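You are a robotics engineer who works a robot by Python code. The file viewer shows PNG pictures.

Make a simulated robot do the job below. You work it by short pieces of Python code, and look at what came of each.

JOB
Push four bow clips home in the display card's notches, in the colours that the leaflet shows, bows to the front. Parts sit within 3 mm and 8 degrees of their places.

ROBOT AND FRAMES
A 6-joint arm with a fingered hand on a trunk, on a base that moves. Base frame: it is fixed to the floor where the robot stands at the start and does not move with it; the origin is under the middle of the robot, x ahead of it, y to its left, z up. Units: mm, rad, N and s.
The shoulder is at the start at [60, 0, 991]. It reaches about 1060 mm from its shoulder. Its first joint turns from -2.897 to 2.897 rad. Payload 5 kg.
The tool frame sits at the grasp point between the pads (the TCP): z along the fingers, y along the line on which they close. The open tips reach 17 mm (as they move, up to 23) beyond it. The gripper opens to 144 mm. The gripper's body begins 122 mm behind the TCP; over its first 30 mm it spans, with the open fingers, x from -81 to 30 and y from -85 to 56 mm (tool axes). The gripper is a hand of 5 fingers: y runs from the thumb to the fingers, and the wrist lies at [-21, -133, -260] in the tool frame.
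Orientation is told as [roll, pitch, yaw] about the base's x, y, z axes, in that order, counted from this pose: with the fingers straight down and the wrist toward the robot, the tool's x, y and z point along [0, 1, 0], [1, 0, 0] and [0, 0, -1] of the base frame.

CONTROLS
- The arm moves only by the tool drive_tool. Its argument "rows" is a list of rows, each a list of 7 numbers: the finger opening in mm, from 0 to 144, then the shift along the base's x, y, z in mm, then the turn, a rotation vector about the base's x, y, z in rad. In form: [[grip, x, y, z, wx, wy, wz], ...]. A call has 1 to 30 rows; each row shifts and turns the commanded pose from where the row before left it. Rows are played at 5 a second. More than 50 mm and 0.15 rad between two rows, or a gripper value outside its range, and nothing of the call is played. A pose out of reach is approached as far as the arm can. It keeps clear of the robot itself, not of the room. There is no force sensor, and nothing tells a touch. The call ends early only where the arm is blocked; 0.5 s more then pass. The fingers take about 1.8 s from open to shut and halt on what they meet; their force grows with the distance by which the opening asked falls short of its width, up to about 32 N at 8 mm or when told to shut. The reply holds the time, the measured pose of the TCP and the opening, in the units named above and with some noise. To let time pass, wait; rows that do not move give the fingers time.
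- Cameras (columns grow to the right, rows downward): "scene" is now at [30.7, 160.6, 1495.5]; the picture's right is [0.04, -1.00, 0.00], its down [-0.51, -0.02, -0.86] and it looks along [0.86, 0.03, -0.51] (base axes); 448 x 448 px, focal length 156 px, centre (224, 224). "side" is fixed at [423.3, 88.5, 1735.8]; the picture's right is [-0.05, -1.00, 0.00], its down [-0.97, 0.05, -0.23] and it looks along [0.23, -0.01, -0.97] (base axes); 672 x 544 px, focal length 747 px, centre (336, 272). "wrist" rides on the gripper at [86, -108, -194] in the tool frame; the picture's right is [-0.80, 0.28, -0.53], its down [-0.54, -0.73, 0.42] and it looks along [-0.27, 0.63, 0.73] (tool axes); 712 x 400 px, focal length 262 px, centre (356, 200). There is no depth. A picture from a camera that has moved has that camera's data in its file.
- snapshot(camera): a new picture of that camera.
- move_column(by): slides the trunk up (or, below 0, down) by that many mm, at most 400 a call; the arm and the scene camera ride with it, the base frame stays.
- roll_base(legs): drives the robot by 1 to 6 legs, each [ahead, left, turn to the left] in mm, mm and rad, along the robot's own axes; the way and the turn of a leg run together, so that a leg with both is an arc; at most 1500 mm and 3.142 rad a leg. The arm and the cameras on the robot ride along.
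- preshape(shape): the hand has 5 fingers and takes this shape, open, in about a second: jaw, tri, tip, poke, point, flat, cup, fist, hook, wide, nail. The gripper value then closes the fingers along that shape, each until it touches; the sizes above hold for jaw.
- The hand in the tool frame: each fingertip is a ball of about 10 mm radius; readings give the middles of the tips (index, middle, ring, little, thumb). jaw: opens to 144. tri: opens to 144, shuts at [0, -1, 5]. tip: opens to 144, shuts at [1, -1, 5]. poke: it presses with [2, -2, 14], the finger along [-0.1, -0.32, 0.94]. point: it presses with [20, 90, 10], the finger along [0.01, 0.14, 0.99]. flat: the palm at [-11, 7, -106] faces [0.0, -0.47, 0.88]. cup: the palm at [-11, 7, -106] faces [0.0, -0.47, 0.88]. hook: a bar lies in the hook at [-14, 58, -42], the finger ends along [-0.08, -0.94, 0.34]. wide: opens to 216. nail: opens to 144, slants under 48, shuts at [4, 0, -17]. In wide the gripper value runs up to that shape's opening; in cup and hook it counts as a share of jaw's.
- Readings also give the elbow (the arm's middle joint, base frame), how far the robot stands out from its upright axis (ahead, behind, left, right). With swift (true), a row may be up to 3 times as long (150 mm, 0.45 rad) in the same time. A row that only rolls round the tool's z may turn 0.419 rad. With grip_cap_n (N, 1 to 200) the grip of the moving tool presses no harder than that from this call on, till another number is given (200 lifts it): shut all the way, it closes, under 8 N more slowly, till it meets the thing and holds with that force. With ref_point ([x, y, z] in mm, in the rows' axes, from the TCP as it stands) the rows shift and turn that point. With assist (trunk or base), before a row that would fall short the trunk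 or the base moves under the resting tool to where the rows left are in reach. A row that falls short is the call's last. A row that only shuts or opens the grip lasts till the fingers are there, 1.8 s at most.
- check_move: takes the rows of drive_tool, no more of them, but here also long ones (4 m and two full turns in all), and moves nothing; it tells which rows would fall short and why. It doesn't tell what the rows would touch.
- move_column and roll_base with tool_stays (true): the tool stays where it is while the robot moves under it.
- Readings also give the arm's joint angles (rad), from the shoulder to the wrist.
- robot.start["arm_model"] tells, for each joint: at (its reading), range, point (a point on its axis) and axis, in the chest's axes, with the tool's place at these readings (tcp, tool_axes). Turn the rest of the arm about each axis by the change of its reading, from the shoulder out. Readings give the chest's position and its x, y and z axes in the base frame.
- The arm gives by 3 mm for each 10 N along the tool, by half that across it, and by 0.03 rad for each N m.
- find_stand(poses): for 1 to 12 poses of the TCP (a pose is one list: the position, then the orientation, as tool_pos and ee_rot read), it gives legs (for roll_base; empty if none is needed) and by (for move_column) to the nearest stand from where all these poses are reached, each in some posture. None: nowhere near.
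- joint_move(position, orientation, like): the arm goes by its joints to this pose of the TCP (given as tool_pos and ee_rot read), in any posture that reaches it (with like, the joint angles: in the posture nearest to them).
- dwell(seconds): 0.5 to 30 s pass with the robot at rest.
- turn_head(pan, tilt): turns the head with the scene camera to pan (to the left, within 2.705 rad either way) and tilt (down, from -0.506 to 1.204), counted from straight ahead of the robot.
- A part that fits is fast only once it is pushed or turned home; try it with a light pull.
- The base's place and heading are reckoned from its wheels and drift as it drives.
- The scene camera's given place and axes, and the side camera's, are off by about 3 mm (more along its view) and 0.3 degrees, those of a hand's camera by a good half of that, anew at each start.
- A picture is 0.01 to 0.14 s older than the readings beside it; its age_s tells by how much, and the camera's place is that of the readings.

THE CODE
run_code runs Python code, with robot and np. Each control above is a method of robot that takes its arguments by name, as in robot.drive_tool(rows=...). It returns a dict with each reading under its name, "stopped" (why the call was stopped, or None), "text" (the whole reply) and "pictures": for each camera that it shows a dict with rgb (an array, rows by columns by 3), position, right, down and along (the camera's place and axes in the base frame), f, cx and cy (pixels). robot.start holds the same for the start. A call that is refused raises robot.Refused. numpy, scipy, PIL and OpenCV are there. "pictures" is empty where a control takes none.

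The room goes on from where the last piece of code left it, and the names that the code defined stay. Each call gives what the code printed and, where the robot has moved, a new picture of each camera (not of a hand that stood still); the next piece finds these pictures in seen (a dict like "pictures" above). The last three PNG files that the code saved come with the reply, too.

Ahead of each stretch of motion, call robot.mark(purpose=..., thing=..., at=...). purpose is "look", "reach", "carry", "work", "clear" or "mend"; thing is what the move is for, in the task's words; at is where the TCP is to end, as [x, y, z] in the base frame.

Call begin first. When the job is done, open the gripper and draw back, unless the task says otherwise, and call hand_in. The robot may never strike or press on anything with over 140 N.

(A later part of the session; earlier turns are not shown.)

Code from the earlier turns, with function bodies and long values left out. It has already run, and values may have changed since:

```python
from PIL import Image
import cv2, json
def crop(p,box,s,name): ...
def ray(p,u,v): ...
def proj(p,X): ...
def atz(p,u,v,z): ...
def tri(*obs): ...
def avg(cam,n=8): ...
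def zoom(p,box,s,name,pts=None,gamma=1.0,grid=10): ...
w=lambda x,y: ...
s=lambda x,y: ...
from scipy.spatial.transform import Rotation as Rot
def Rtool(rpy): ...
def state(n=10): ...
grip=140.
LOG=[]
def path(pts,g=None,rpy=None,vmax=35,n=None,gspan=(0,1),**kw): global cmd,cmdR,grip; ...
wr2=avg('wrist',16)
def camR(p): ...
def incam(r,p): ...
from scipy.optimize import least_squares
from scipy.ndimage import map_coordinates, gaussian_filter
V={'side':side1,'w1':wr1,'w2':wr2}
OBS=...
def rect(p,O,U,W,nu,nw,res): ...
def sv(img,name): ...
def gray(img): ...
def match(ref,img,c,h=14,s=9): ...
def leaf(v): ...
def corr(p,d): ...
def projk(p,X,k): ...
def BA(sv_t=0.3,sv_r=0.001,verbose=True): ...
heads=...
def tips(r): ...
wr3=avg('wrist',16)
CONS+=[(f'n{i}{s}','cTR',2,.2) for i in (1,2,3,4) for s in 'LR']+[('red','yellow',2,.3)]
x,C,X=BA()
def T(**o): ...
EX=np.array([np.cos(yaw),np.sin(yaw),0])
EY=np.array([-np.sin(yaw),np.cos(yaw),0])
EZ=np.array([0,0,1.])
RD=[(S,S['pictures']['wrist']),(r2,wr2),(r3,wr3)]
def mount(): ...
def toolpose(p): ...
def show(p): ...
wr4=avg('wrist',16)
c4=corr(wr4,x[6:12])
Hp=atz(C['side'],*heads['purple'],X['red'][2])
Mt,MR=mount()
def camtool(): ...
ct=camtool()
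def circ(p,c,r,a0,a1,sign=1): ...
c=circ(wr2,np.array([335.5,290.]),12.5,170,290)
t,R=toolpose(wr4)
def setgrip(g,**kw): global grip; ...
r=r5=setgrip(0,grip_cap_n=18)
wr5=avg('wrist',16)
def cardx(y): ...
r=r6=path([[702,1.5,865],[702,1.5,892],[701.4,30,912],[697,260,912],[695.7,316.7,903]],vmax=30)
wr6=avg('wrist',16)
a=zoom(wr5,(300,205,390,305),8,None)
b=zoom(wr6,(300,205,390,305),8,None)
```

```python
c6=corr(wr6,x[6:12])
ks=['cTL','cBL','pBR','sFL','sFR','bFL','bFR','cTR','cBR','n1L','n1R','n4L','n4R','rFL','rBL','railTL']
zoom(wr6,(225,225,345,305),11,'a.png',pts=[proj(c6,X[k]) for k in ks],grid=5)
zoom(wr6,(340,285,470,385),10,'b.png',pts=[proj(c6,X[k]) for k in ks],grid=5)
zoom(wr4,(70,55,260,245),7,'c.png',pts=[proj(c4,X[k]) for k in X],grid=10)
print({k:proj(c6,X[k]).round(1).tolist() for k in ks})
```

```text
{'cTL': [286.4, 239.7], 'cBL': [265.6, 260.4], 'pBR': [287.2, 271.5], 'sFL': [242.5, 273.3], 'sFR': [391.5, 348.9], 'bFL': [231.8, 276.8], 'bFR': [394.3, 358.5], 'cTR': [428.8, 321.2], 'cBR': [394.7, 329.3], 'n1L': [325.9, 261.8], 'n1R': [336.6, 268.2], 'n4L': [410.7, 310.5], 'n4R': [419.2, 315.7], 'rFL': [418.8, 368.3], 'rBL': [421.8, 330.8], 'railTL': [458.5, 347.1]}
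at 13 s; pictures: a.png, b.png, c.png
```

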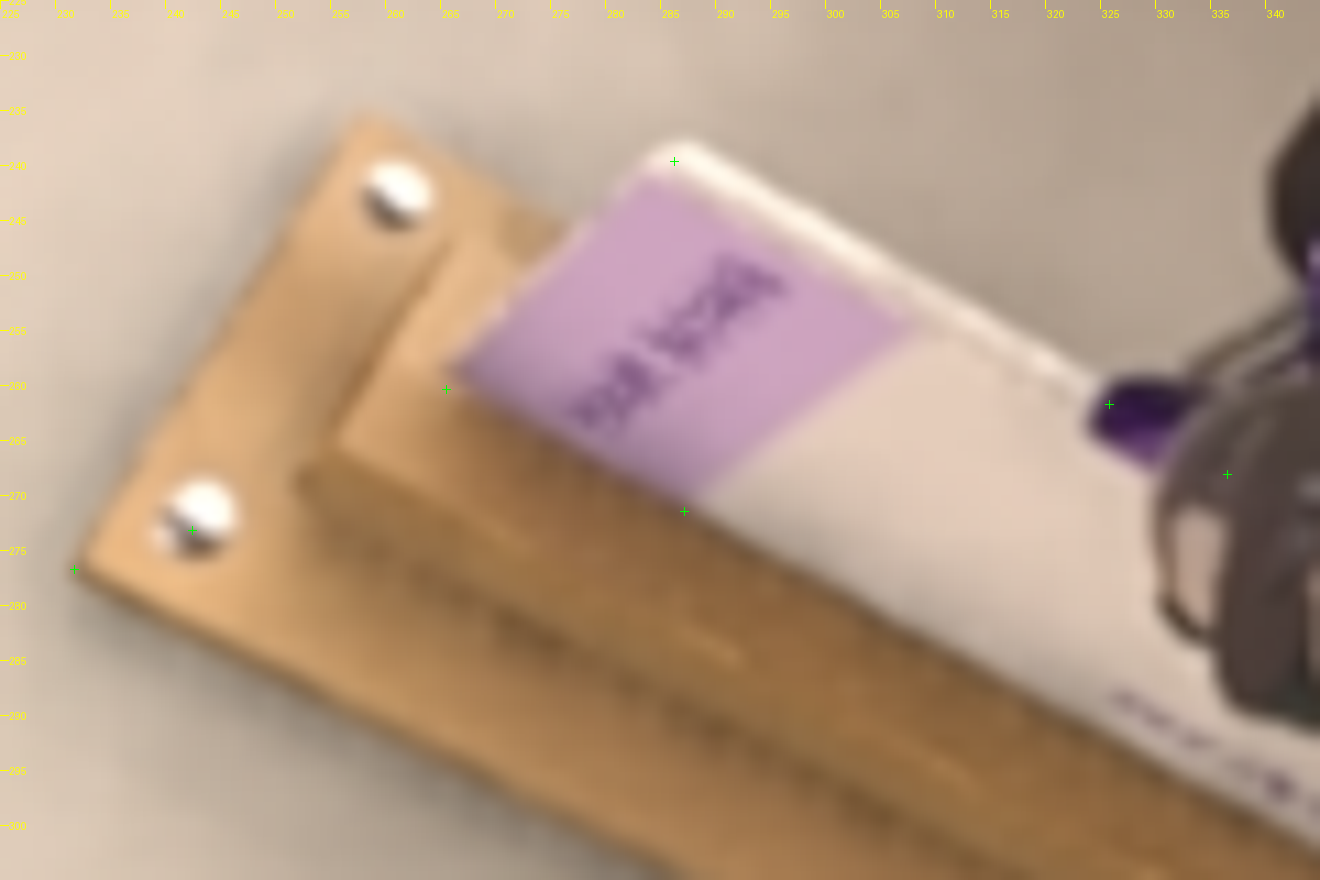

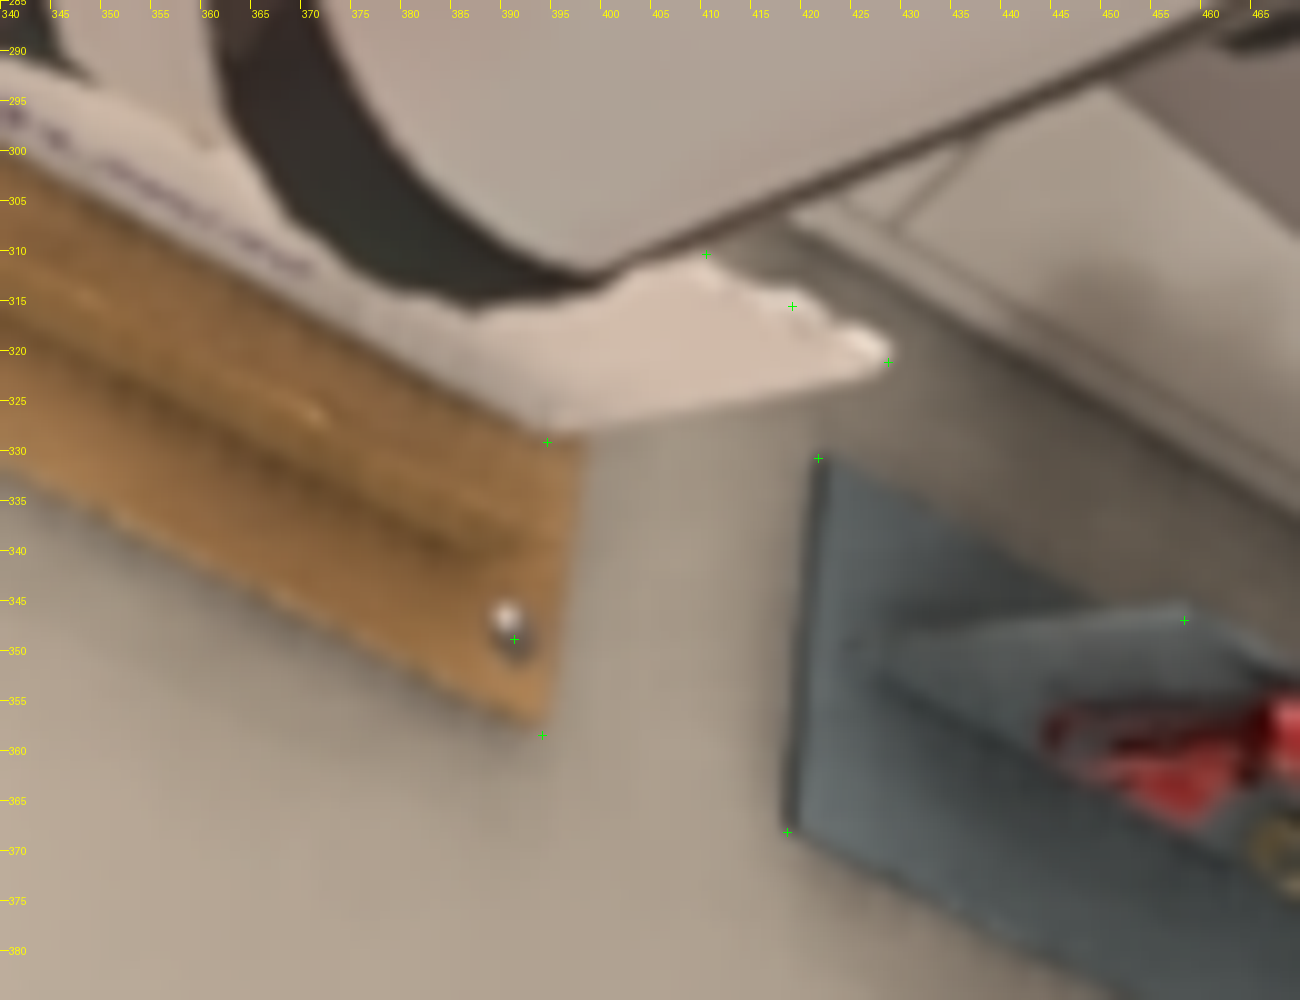

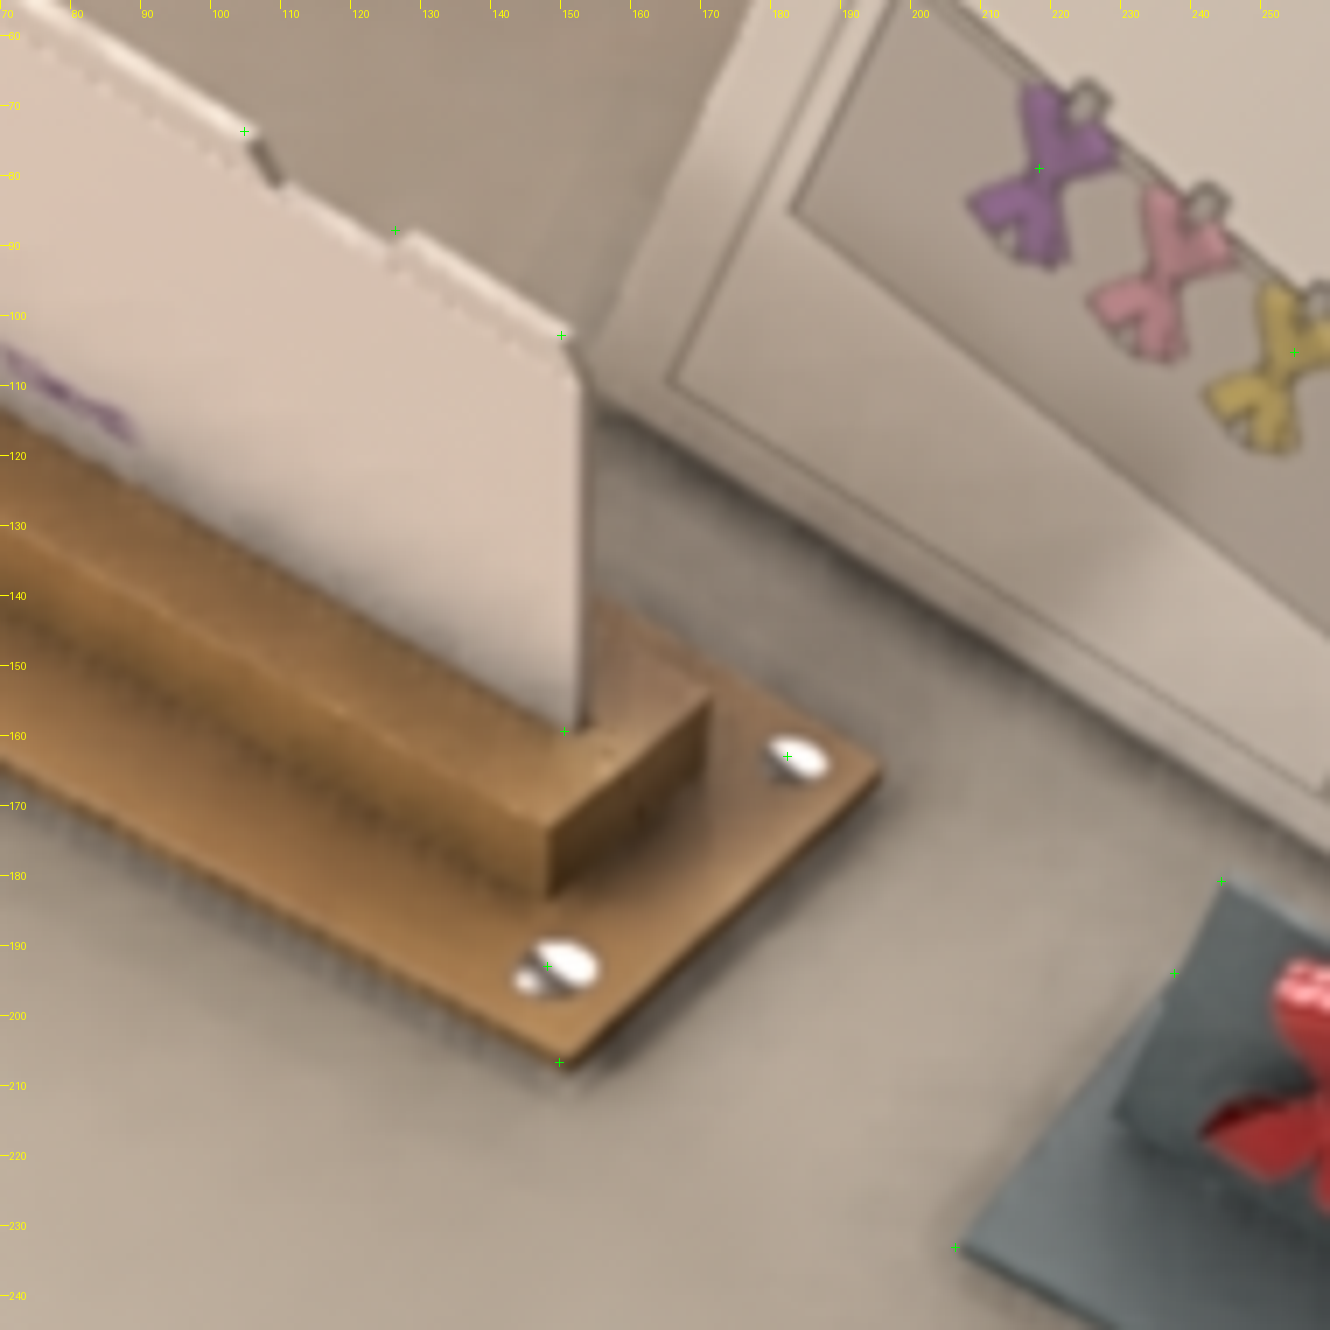

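```python
V['w4']=wr4;V['w6']=wr6
for k,uv in dict(cTL=(286.2,238.7),cBL=(265.6,259.2),pBR=(287.2,270.7),sFL=(242.8,272.4),sFR=(391.1,348),bFL=(232.2,276),bFR=(394.2,357.8),cTR=(429.2,320.2),cBR=(394.5,328.5),rFL=(419.2,367.7),rBL=(422.3,330.3),railTL=(458.3,345.8)).items(): OBS[k]['w6']=uv
OBS['sBL']={'w6':(261,242.7),'w1':(227.9,168.5)};CONS.append(('sBL','sFL',2,.4))
for k,uv in dict(n4L=(106.3,74.6),n4R=(127.6,88.6),cTR=(151.3,103),cBR=(152,159.8),sBR=(183.7,163.5),sFR=(149.3,193.4),bFR=(150.7,206.8),rFL=(206.7,232.7),railTL=(245,180.8),red=(278.1,190.6),yellow=(323,219.5)).items(): OBS[k]['w4']=uv
leaf('w4')
x,C,X=BA(sv_t=0.5,sv_r=0.0015)
for k,uv in heads.items(): print(k,atz(C['side'],*uv,X['red'][2]))
```

```text
w4 [('L5x', [-3.2, -2.6], 0.98), ('L5a', [-4.2, -0.9], 0.96), ('L5b', [-3.2, -1.5], 0.95), ('L5c', [-3.0, -1.6], 0.98), ('Lp', [-1.7, -2.6], 0.97), ('Lq', [-2.6, -2.0], 0.98), ('Lr', [-2.5, -1.3], 0.96), ('L3b', [-0.2, -4.9], 0.98), ('Lk', [-1.1, -2.4], 0.96), ('Ly', [-0.4, -2.2], 0.96)]
cost 44.457623681864646 side [-0.39 -0.26  1.62] [-2.8  -0.77 -2.6 ] wrist [ 0.33 -0.15 -0.7 ] [1.64 1.51 3.37]
w1 [ 0.09  0.1  -0.12] [-0.27  0.24 -0.07]
w2 [-0.31 -0.72  0.37] [1.07 0.65 0.95]
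w3 [0.11 0.24 0.28] [-0.2   0.02 -0.79]
w4 [ 0.22  0.11 -0.58] [ 0.13 -0.23  0.35]
w6 [-0.09  0.14 -0.01] [-0.28 -0.3   0.31]
cTL [698.01 367.99 865.64] [2.26 1.71 2.33] {'side': [0.2, 0.0], 'w2': [-0.3, -0.4], 'w1': [0.2, -0.2], 'w6': [0.2, 0.0]}
cTR [701.88 181.62 866.02] [2.19 1.68 2.31] {'side': [-0.0, -0.1], 'w2': [0.1, -0.2], 'w1': [-0.4, 0.0], 'w3': [0.3, 0.2], 'w6': [-0.3, 0.1], 'w4': [-0.0, 0.3]}
cBL [696.39 368.55 804.88] [2.33 1.73 2.4 ] {'side': [0.2, 0.1], 'w2': [0.3, -0.0], 'w1': [-0.4, -0.3], 'w6': [0.0, 0.2]}
cBR [700.72 180.42 804.62] [2.25 1.7  2.38] {'side': [-0.0, -0.4], 'w2': [0.2, -0.2], 'w1': [0.2, 0.2], 'w3': [-0.4, 0.1], 'w6': [0.1, -0.1], 'w4': [-0.2, -0.0]}
pBR [697.35 341.2  804.8 ] [2.32 1.73 2.4 ] {'side': [0.3, -0.2], 'w2': [-0.0, 0.1], 'w1': [-0.6, 0.1], 'w6': [0.0, -0.1]}
sFL [678.16 381.11 788.57] [2.35 1.75 2.42] {'side': [-0.1, 0.3], 'w2': [0.4, -0.0], 'w1': [-0.3, 0.1], 'w6': [-0.2, -0.1]}
sBR [722.72 168.68 788.32] [2.3  1.72 2.41] {'side': [0.1, 0.1], 'w2': [0.0, 0.3], 'w1': [0.1, -0.0], 'w3': [0.3, -0.2], 'w4': [-0.3, -0.1]}
sFR [682.62 168.12 788.18] [2.26 1.71 2.4 ] {'side': [0.1, 0.1], 'w2': [-0.3, 0.1], 'w1': [0.0, 0.4], 'w3': [0.3, -0.1], 'w6': [0.2, 0.0], 'w4': [-0.1, -0.2]}
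bFR [674.02 159.93 787.04] [2.26 1.71 2.41] {'side': [-0.2, 0.3], 'w2': [0.0, -0.1], 'w1': [0.3, -0.7], 'w3': [-0.1, 0.4], 'w6': [0.1, -0.1], 'w4': [0.1, -0.1]}
bFL [670.19 388.27 787.32] [2.35 1.75 2.43] {'side': [-0.6, 0.2], 'w2': [0.1, 0.1], 'w1': [0.4, 0.2], 'w6': [-0.1, -0.1]}
rFL [678.46 114.41 784.92] [2.26 1.72 2.44] {'side': [0.1, 0.2], 'w2': [-0.2, -0.3], 'w1': [0.2, -0.3], 'w3': [-0.2, 0.1], 'w6': [0.0, -0.0], 'w4': [0.2, 0.1]}
rBL [727.64 115.47 784.93] [2.31 1.75 2.46] {'side': [-0.2, -0.1], 'w2': [-0.1, 0.2], 'w1': [0.3, 0.2], 'w6': [-0.1, -0.0]}
red [704.87  85.31 856.53] [2.24 1.7  2.45] {'side': [-0.2, -0.3], 'w2': [-0.3, 0.0], 'w1': [0.3, 0.4], 'w3': [0.1, -0.2], 'w4': [-0.1, 0.2]}
yellow [705.36  43.42 856.49] [2.24 1.72 2.45] {'side': [-0.1, 0.0], 'w3': [-0.1, 0.2], 'w2': [0.2, -0.0], 'w4': [0.1, -0.2]}
railTL [703.58 109.95 845.87] [2.22 1.7  2.38] {'w2': [-0.1, -0.1], 'w3': [0.2, -0.1], 'w1': [0.1, -0.1], 'w6': [-0.1, 0.2], 'w4': [-0.1, 0.0]}
n1L [699.28 322.92 866.06] [2.25 1.72 2.32] {'side': [-0.2, -0.3], 'w2': [-0.1, 0.4]}
n1R [699.38 309.81 866.  ] [2.24 1.71 2.32] {'side': [0.3, 0.0], 'w2': [-0.1, -0.2]}
n2L [699.78 284.87 866.03] [2.23 1.7  2.32] {'side': [-0.0, -0.2], 'w2': [-0.1, 0.1]}
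n2R [700.19 271.97 865.98] [2.22 1.7  2.32] {'side': [0.6, -0.0], 'w2': [-0.1, -0.3], 'w3': [-0.1, 0.0]}
n3L [700.67 247.5  866.05] [2.21 1.69 2.32] {'side': [-0.3, -0.1], 'w2': [0.1, 0.1], 'w3': [0.0, 0.1]}
n3R [701.03 234.11 865.99] [2.21 1.69 2.32] {'side': [0.4, -0.0], 'w2': [-0.0, -0.2], 'w3': [-0.1, -0.0]}
n4L [701.52 209.41 866.06] [2.2  1.68 2.32] {'side': [-0.1, -0.1], 'w2': [-0.3, 0.3], 'w3': [0.2, 0.1], 'w4': [0.0, -0.1]}
n4R [701.52 196.38 865.97] [2.2  1.68 2.32] {'side': [0.0, 0.2], 'w2': [0.3, 0.1], 'w3': [-0.2, -0.1], 'w4': [0.1, -0.1]}
sBL [718.29 381.59 788.56] [2.42 1.76 2.45] {'w6': [0.0, 0.0], 'w1': [-0.1, -0.0]}
red [704.48  85.11 856.53]
yellow [705.34  43.31 856.53]
purple [706.22   1.58 856.53]
green [707.08 -40.33 856.53]
blue [707.82 -82.42 856.53]
pink [ 708.42 -124.55  856.53]
at 13 s; pictures: none, as the robot has not moved
```

```python
def cardx(y): return 702.55+0.0209*(168.4-y)
NY=[316.2,278.4,240.7,202.9]
HZ=X['red'][2]
HY={k:atz(C['side'],*uv,HZ)[1] for k,uv in heads.items()}
def carry(ca,cb,P): return cb['position']+camR(cb)@np.linalg.solve(camR(ca),np.array(P)-ca['position'])
def report(ca,cb,col,n):
    y=HY[col]
    for dz in (0,-26,-47):
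        Q=carry(ca,cb,[cardx(y)-0.1,y,HZ+dz]); print(dz,Q,'off plane %.2f  off y %.2f'%(Q[0]-cardx(Q[1]),Q[1]-NY[n]))
    print('rot',Rot.from_matrix(camR(cb)@np.linalg.inv(camR(ca))).as_rotvec()*1000)
report(C['w4'],C['w6'],'purple',0)
a=zoom(wr4,(318,232,378,282),12,None,gamma=0.7);b=zoom(wr6,(318,232,378,282),12,None,gamma=0.7)
Image.fromarray(np.hstack([a,b])).save('a.png')
```

```text
0 [699.73 315.52 922.15] off plane 0.25  off y -0.68
-26 [699.71 315.49 896.15] off plane 0.23  off y -0.71
-47 [699.69 315.46 875.15] off plane 0.21  off y -0.74
rot [-1.25  0.8   0.66]
at 13 s; pictures: a.png
```

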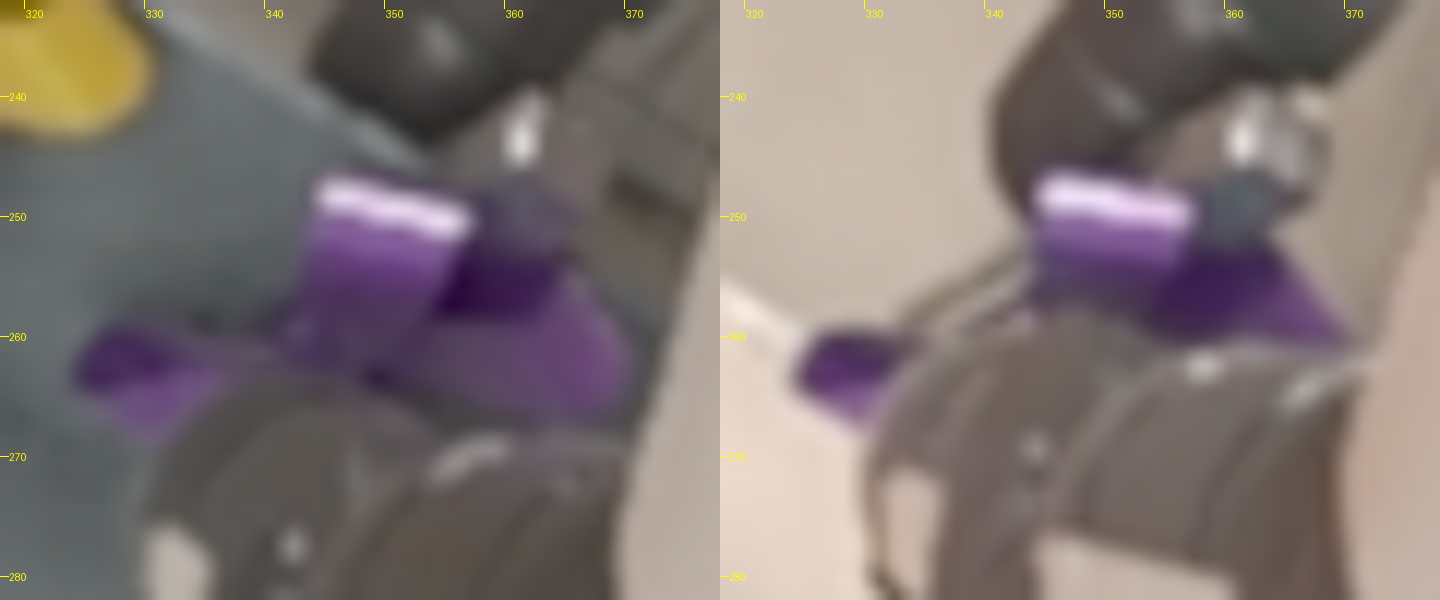

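```python
robot.mark(purpose='work',thing='purple bow clip',at=[695.2,317.3,852])
r=r7=path([[695.2,317.3,896],[695.2,317.3,876]],vmax=7)
wr7=avg('wrist',16);show(wr7);RD.append((r7,wr7))
c7=corr(wr7,x[6:12]);report(C['w4'],c7,'purple',0)
a=zoom(wr6,(300,215,390,305),8,None,gamma=0.8);b=zoom(wr7,(300,215,390,305),8,None,gamma=0.8)
Image.fromarray(np.hstack([a,b])).save('a.png')
```

```text
cmd [695.2 317.3 876. ] meas [696.8, 316.9, 878.8] [0.004, -0.052, 0.023] gap 10.7 stopped None t 14.7
  tips [2.5, 14.4, 6.4] [1.0, -15.8, 4.3]
tool from cam [696.1  316.51 877.13] [  2.54 -52.61  21.08]
0 [699.48 317.02 896.94] off plane 0.03  off y 0.82
-26 [699.47 316.99 870.95] off plane 0.03  off y 0.79
-47 [699.47 316.97 849.95] off plane 0.02  off y 0.77
rot [-0.9   0.12  0.9 ]
at 15 s; pictures: scene, wrist, side, a.png
```

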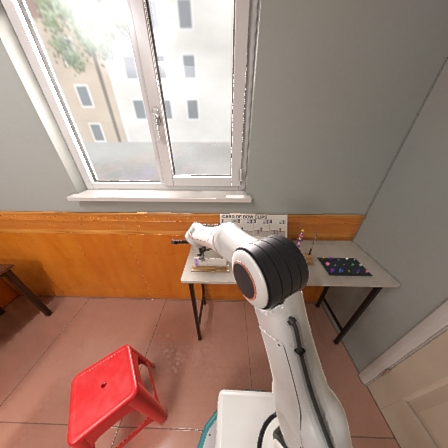

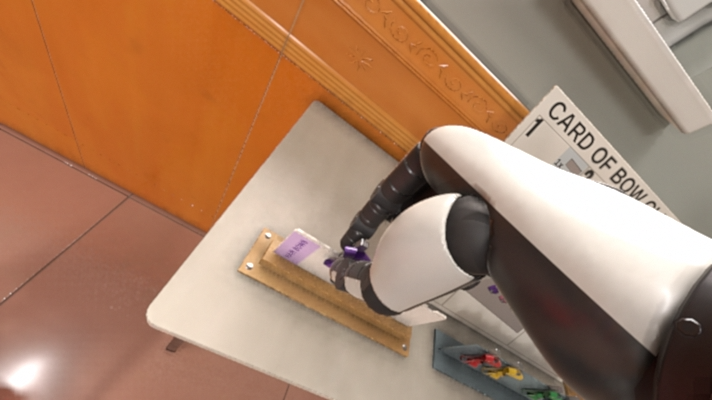

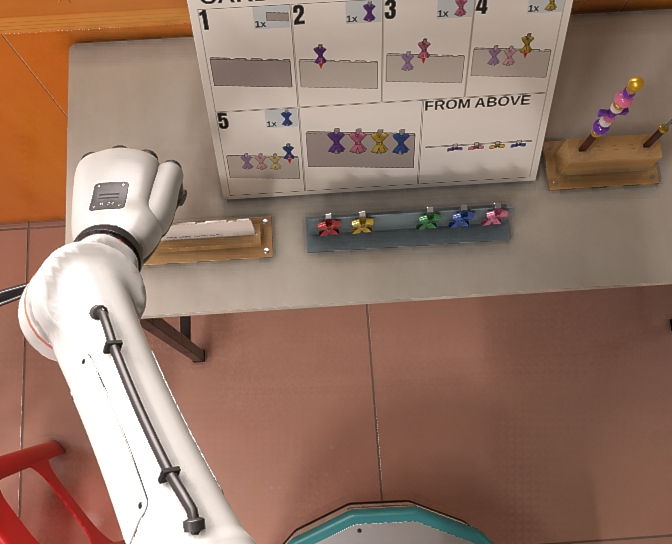

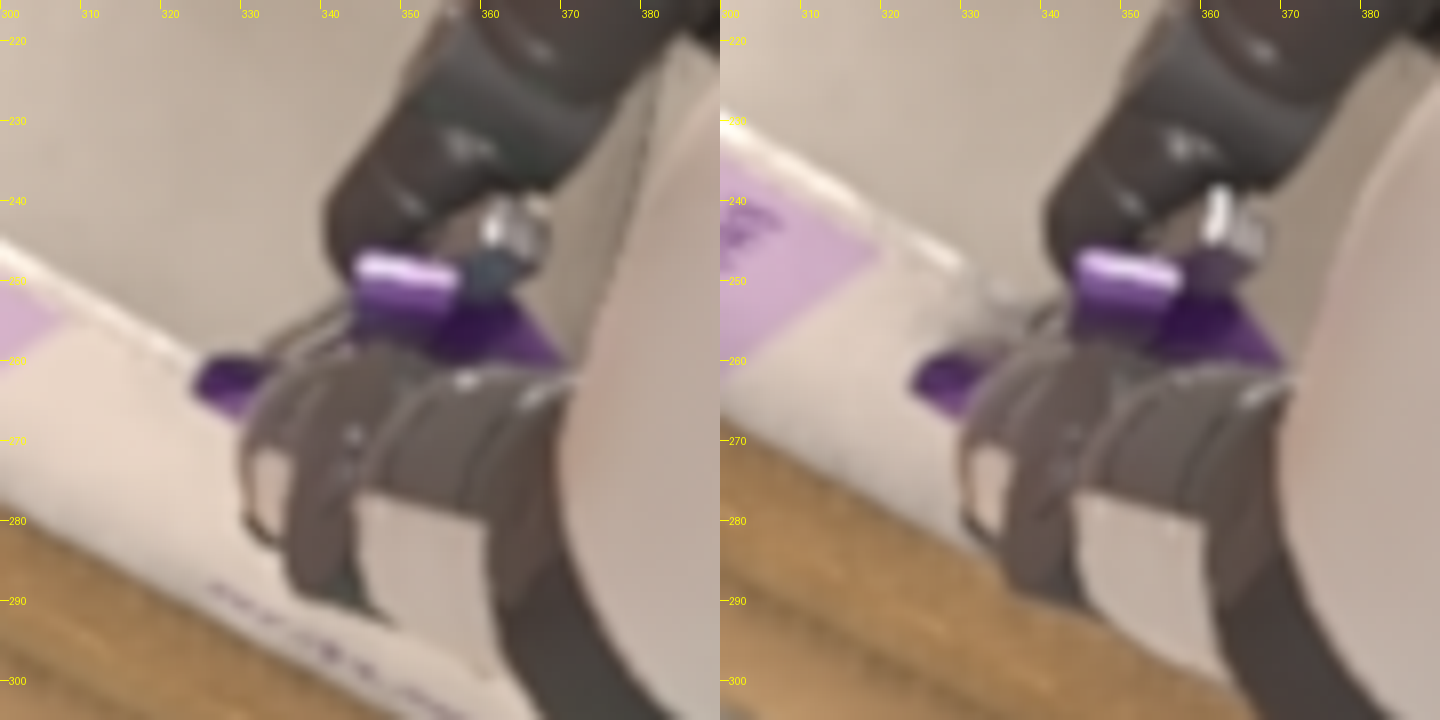

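```python
r=r8=path([[695.2,316.8,851]],vmax=6)
wr8=avg('wrist',16);show(wr8)
c8=corr(wr8,x[6:12]);report(C['w4'],c8,'purple',0)
a=zoom(wr7,(300,205,390,305),8,None,gamma=0.8);b=zoom(wr8,(300,205,390,305),8,None,gamma=0.8,pts=[proj(c8,X[k]) for k in ('n1L','n1R','cTL')])
Image.fromarray(np.hstack([a,b])).save('a.png')
```

```text
cmd [695.2 316.8 851. ] meas [695.4, 316.3, 850.8] [0.003, -0.049, 0.02] gap 10.7 stopped None t 16.4
  tips [2.5, 14.4, 6.4] [2.8, -15.9, 4.2]
tool from cam [696.23 316.09 850.43] [  2.92 -52.04  20.29]
0 [699.61 316.59 870.23] off plane 0.16  off y 0.39
-26 [699.59 316.58 844.23] off plane 0.14  off y 0.38
-47 [699.57 316.57 823.23] off plane 0.12  off y 0.37
rot [-0.54  0.69  0.14]
at 16 s; pictures: scene, wrist, side, a.png
```

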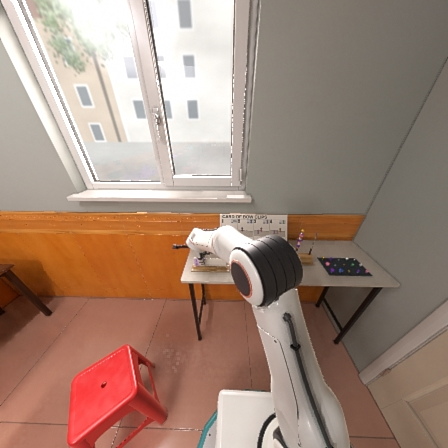

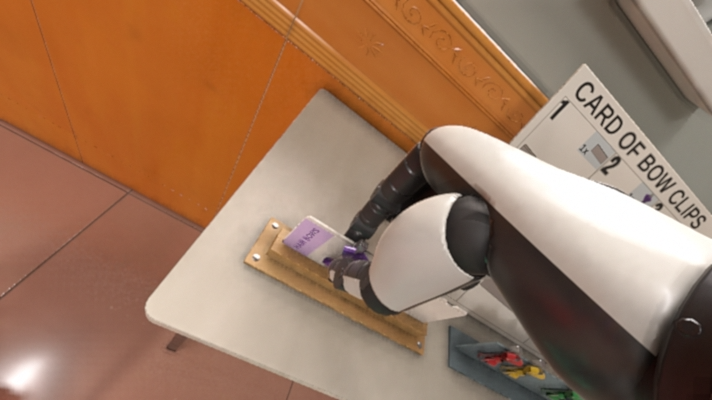

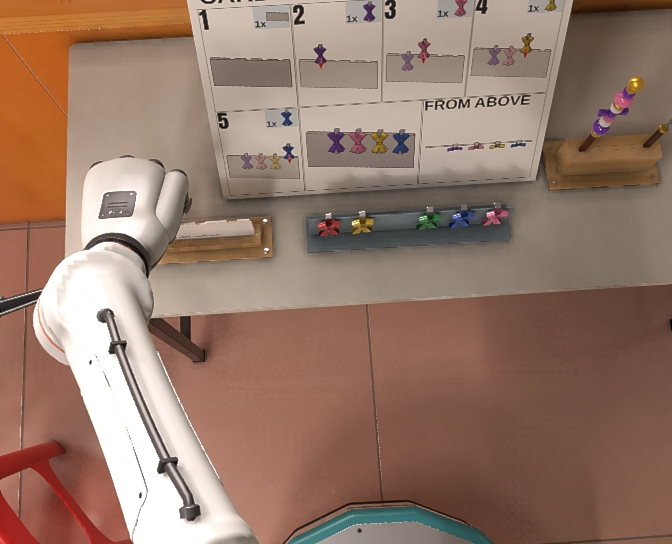

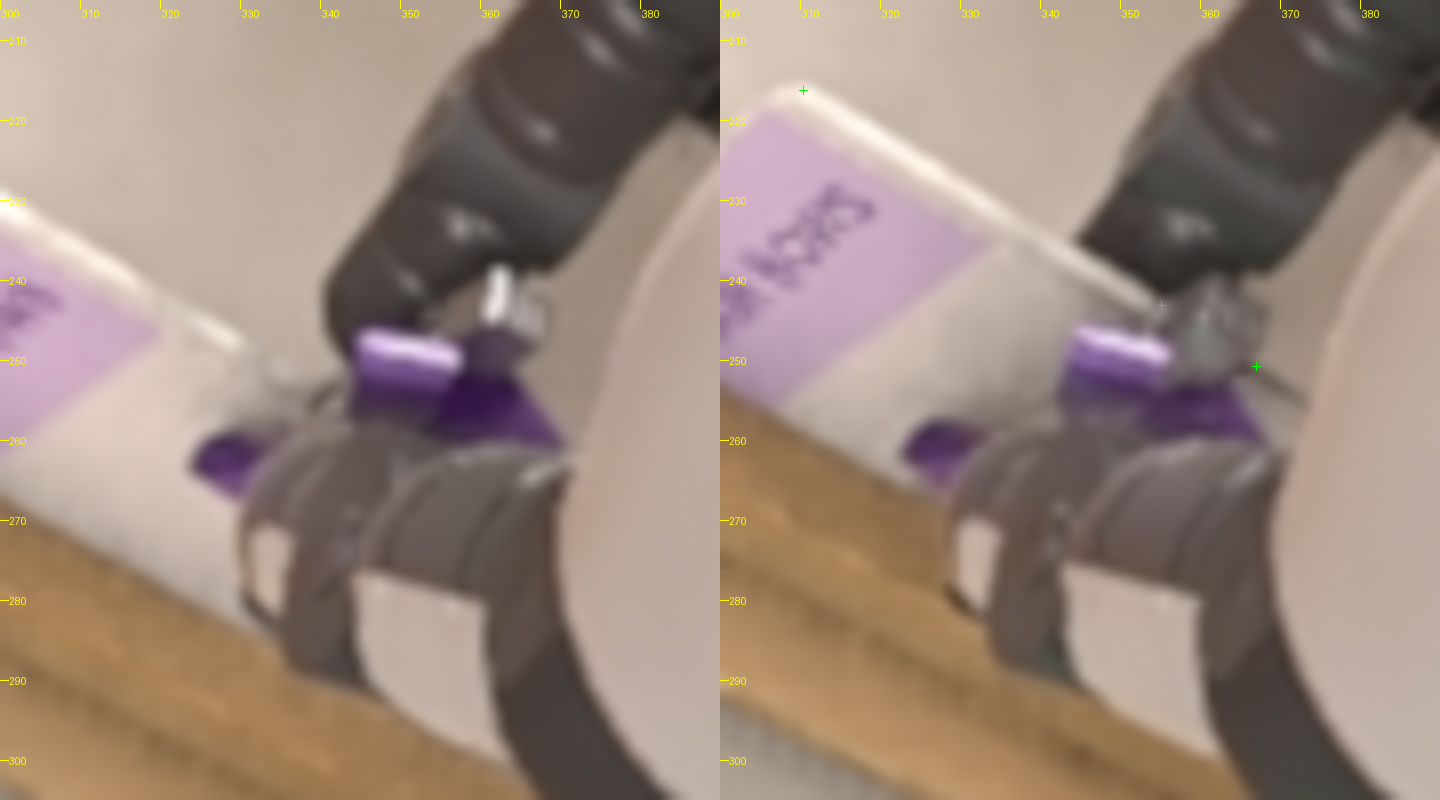

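```python
def onplane(c,y0,z0,w,h,res,off=0):
    return rect(c,np.array([cardx(y0),y0,z0])+off*EX,-EY,-EZ,int(w/res),int(h/res),res)[0]
def ruled(img,y0,z0,res,step=2):
    from PIL import ImageDraw
    im=Image.fromarray(np.clip(img,0,255).astype(np.uint8));d=ImageDraw.Draw(im)
    for z in range(int(z0),int(z0-im.height*res),-step):
        v=(z0-z)/res;d.line([(0,v),(10,v)],fill=(255,0,0));d.text((12,v-5),str(z),fill=(255,0,0))
    for y in range(int(y0),int(y0-im.width*res),-4):
        u=(y0-y)/res;d.line([(u,0),(u,10)],fill=(255,0,0));d.text((u+2,10),str(y),fill=(255,0,0))
    return np.asarray(im)
sv(np.vstack([ruled(onplane(C[v],252,876,76,20,0.06),252,876,0.06) for v in ('w4','w3','w2')]),'a.png')
zoom(wr8,(240,205,380,300),10,'b.png',pts=[proj(c8,X[k]) for k in ks+['sBL']],grid=5,gamma=0.8)
zoom(wr8,(400,290,500,380),12,'c.png',pts=[proj(c8,X[k]) for k in ks+['sBL']],grid=5,gamma=0.8)
print({k:proj(c8,X[k]).round(1).tolist() for k in ks+['sBL']})
```

```text
{'cTL': [310.4, 216.3], 'cBL': [282.8, 243.6], 'pBR': [306.9, 256.8], 'sFL': [256.8, 258.1], 'sFR': [420.3, 345.2], 'bFL': [245.2, 261.9], 'bFR': [424.0, 356.1], 'cTR': [468.1, 313.2], 'cBR': [424.3, 323.2], 'n1L': [355.2, 243.2], 'n1R': [367.1, 250.8], 'n4L': [448.5, 300.9], 'n4R': [457.8, 306.9], 'rFL': [450.3, 367.2], 'rBL': [450.7, 326.0], 'railTL': [496.6, 342.8], 'sBL': [276.3, 226.0]}
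at 16 s; pictures: a.png, b.png, c.png
```

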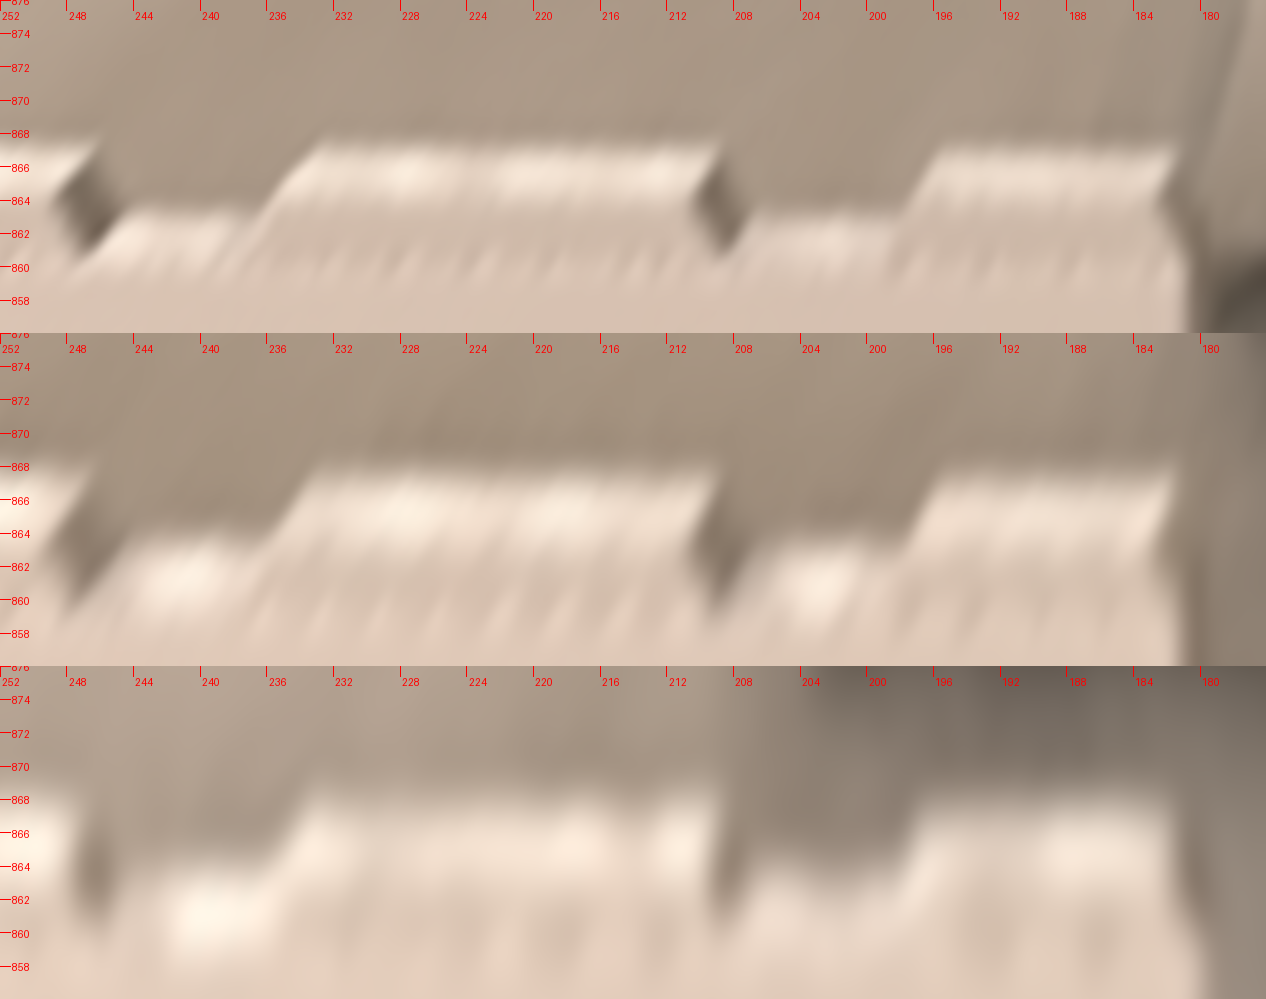

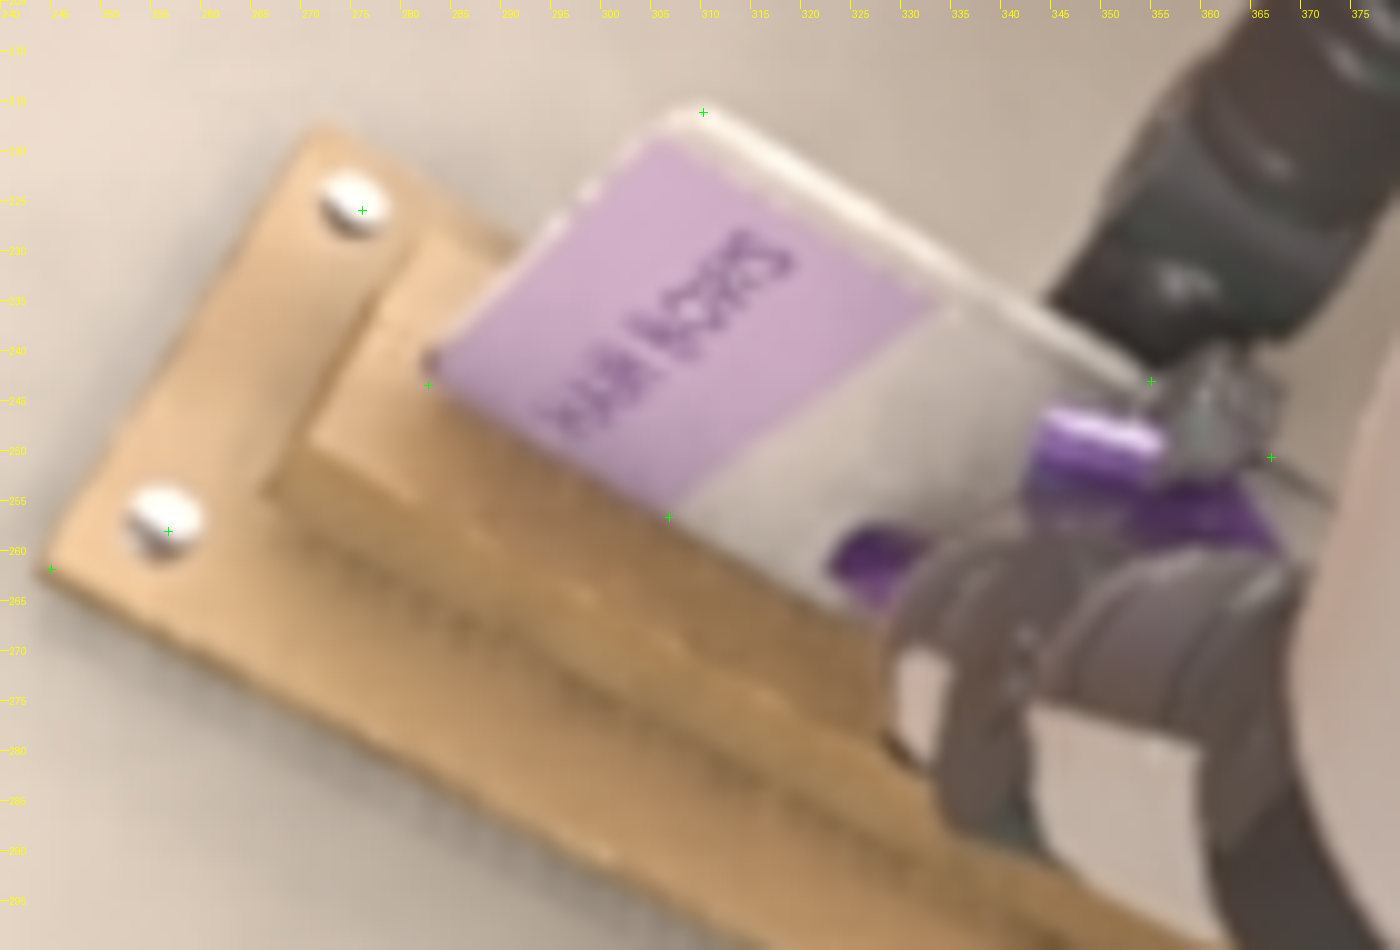

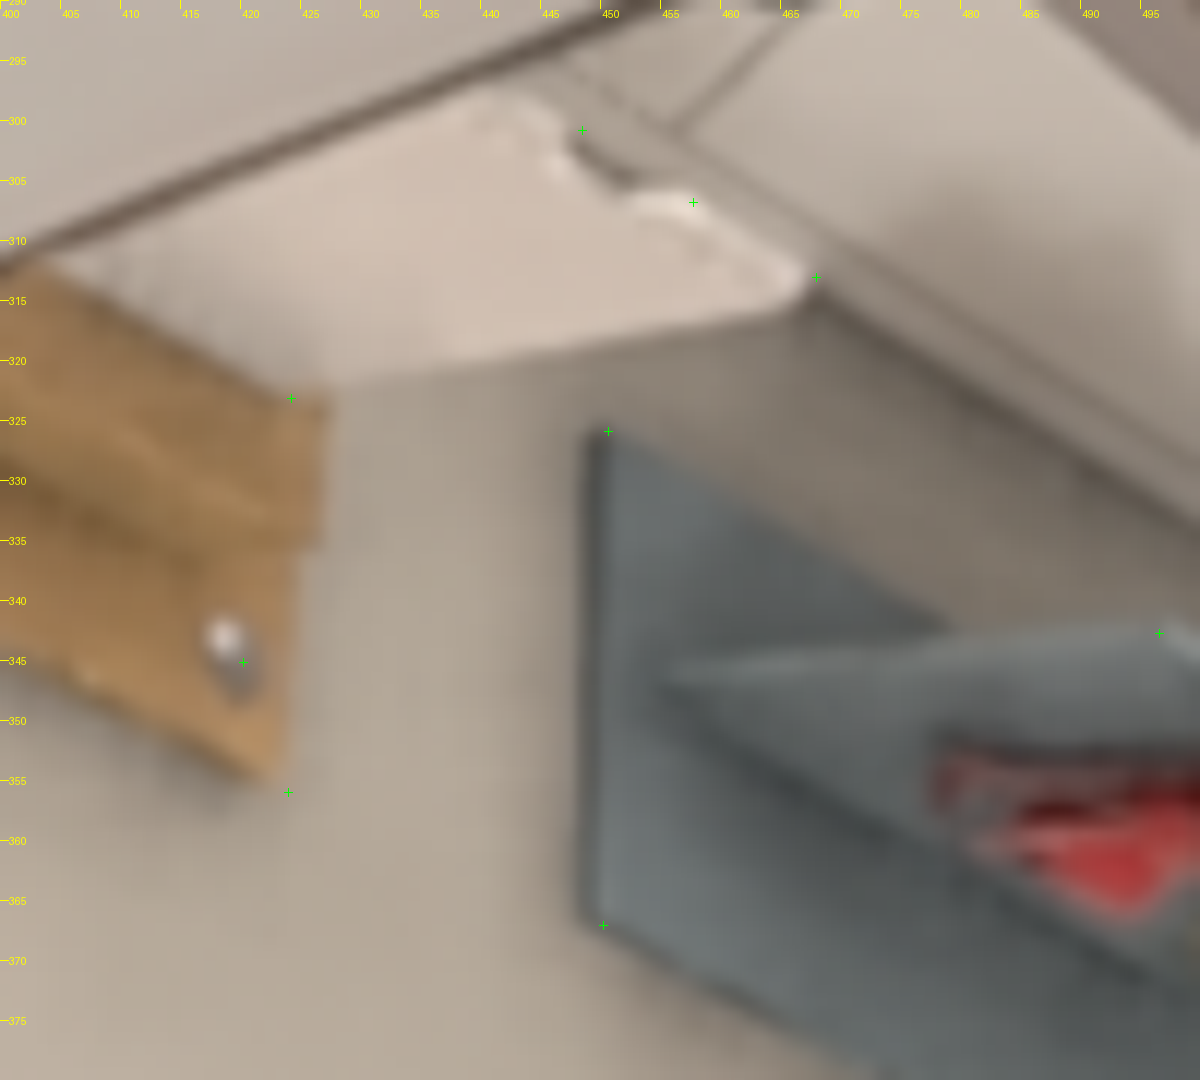

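```python
r=r9=path([[695.2,316.8,847.5]],n=3)
wr9=avg('wrist',16);show(wr9)
c9=corr(wr9,x[6:12]);report(C['w4'],c9,'purple',0)
a=zoom(wr8,(300,205,390,305),8,None,gamma=0.8);b=zoom(wr9,(300,205,390,305),8,None,gamma=0.8,pts=[proj(c9,X[k]) for k in ('n1L','n1R','cTL')])
Image.fromarray(np.hstack([a,b])).save('a.png')
def shift(pa,pb,box,s=6,up=4):
    f=lambda p:cv2.resize(p['rgb'].astype(np.float32),None,fx=up,fy=up,interpolation=cv2.INTER_CUBIC)
    A,B=f(pa),f(pb);x0,y0,x1,y1=[int(v*up) for v in box];s*=up
    M=cv2.matchTemplate(B[y0-s:y1+s,x0-s:x1+s],A[y0:y1,x0:x1],cv2.TM_CCOEFF_NORMED)
    j,i=np.unravel_index(M.argmax(),M.shape)
    try:
        dx=0.5*(M[j,i-1]-M[j,i+1])/(M[j,i-1]-2*M[j,i]+M[j,i+1]);dy=0.5*(M[j-1,i]-M[j+1,i])/(M[j-1,i]-2*M[j,i]+M[j+1,i])
    except IndexError: dx=dy=0
    return np.array([(i-s+dx)/up,(j-s+dy)/up,M[j,i]])
BX={'loop':(342,244,358,256),'low':(321,256,330,267),'thumb':(332,266,362,286),'card':(300,212,335,240)}
for k,b in BX.items(): print(k,shift(wr8,wr9,b))
```

```text
cmd [695.2 316.8 847.5] meas [696.1, 315.8, 851.0] [0.003, -0.053, 0.019] gap 10.7 stopped None t 17.4
  tips [2.5, 14.4, 6.4] [1.9, -15.9, 4.0]
tool from cam [695.4  315.5  849.64] [  3.17 -55.59  19.1 ]
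0 [698.72 316.   869.43] off plane -0.74  off y -0.20
-26 [698.8  315.99 843.43] off plane -0.67  off y -0.21
-47 [698.86 315.98 822.43] off plane -0.61  off y -0.22
rot [-0.21 -2.86 -1.05]
loop [0.12 0.06 0.99]
low [0.72 0.42 0.98]
thumb [0.5  0.26 1.  ]
card [ 0.58 -0.34  0.98]
at 17 s; pictures: scene, wrist, side, a.png
```

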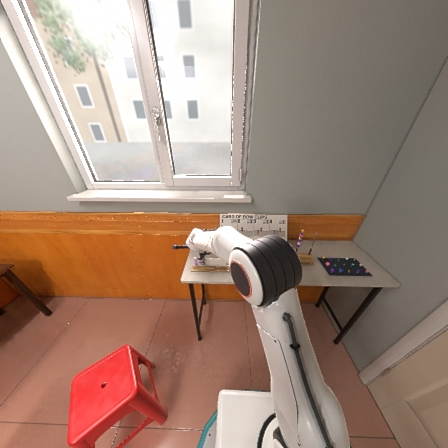

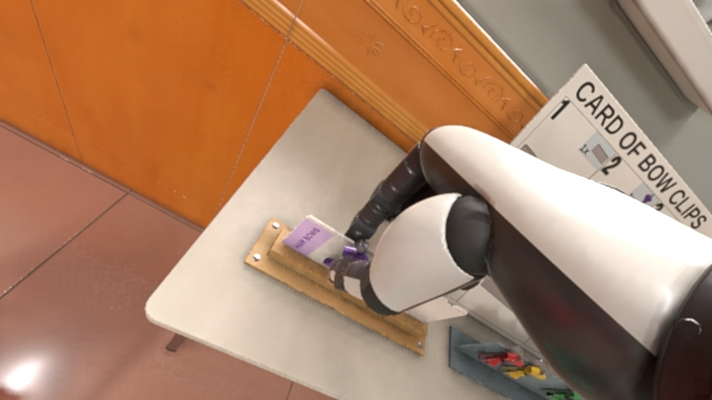

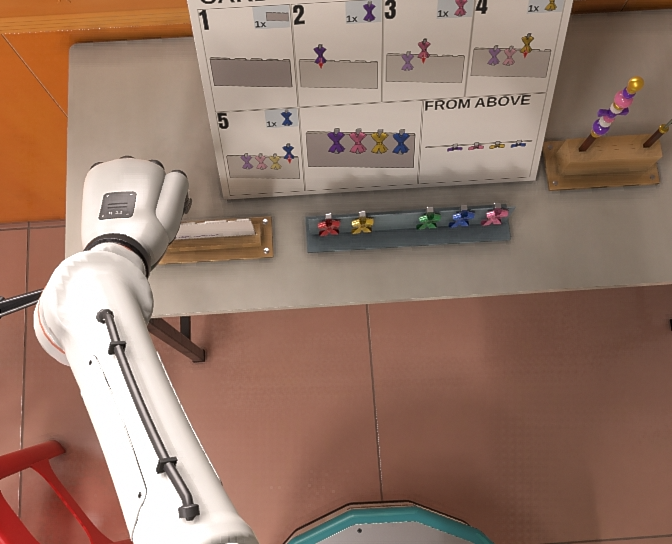

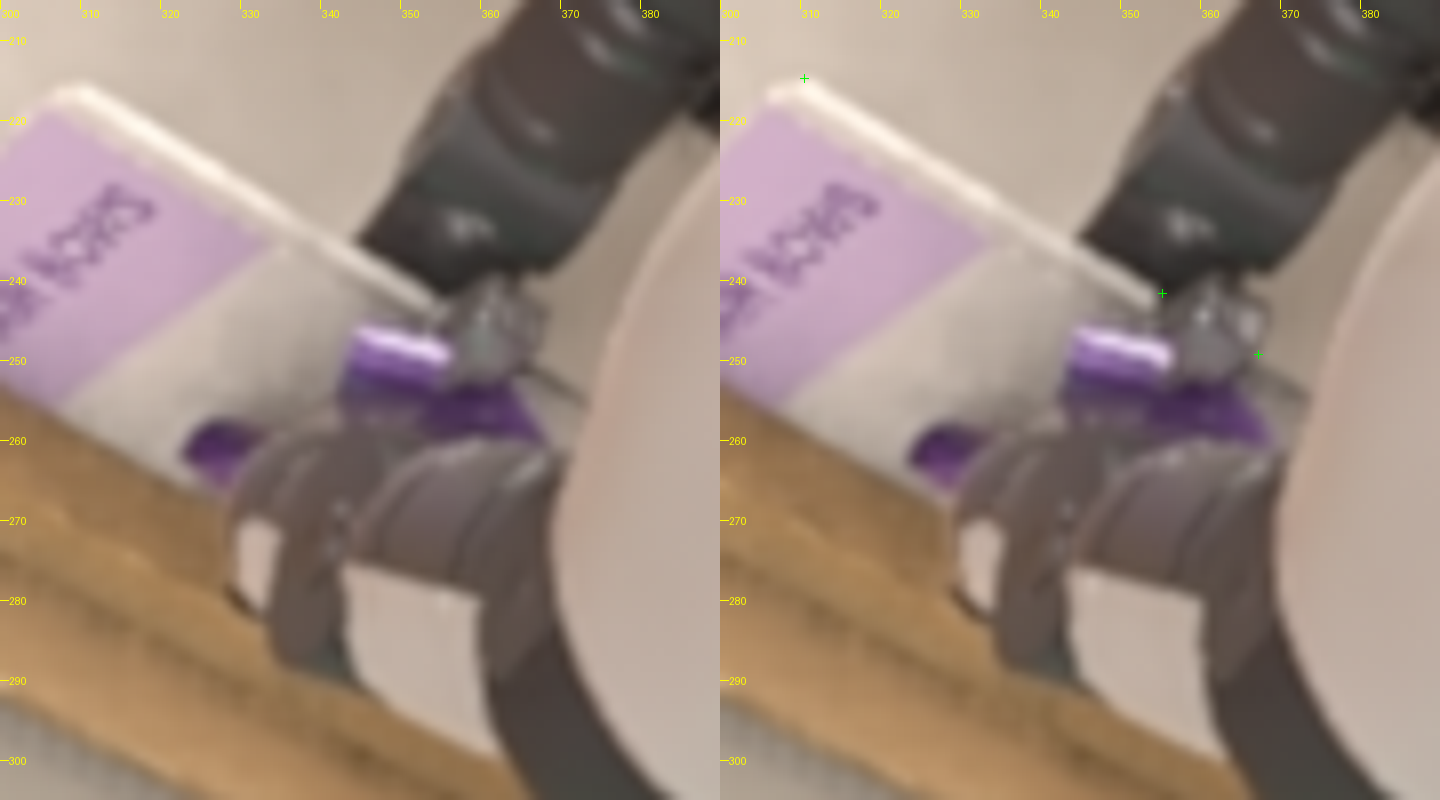

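```python
r=r10=path([[695.2,316.8,853]],n=3)
wr10=avg('wrist',16);show(wr10)
for k,b in BX.items(): print(k,shift(wr9,wr10,b),shift(wr8,wr10,b))
c10=corr(wr10,x[6:12])
print('px per mm up', proj(c10,X['n1L']+[0,0,1])-proj(c10,X['n1L']))
```

```text
cmd [695.2 316.8 853. ] meas [695.8, 316.0, 853.9] [0.003, -0.053, 0.019] gap 10.7 stopped None t 18.4
  tips [2.5, 14.4, 6.4] [1.9, -15.9, 4.0]
tool from cam [695.24 315.94 851.9 ] [  3.61 -53.08  20.43]
loop [-1.04  0.1   0.99] [-0.7   0.22  0.98]
low [0.02 0.12 0.99] [0.7  0.52 0.98]
thumb [-0.06  0.02  1.  ] [0.44 0.27 1.  ]
card [-0.78  0.32  0.98] [-0.21 -0.02  0.99]
px per mm up [ 0.63 -0.41]
at 18 s; pictures: scene, wrist, side
```

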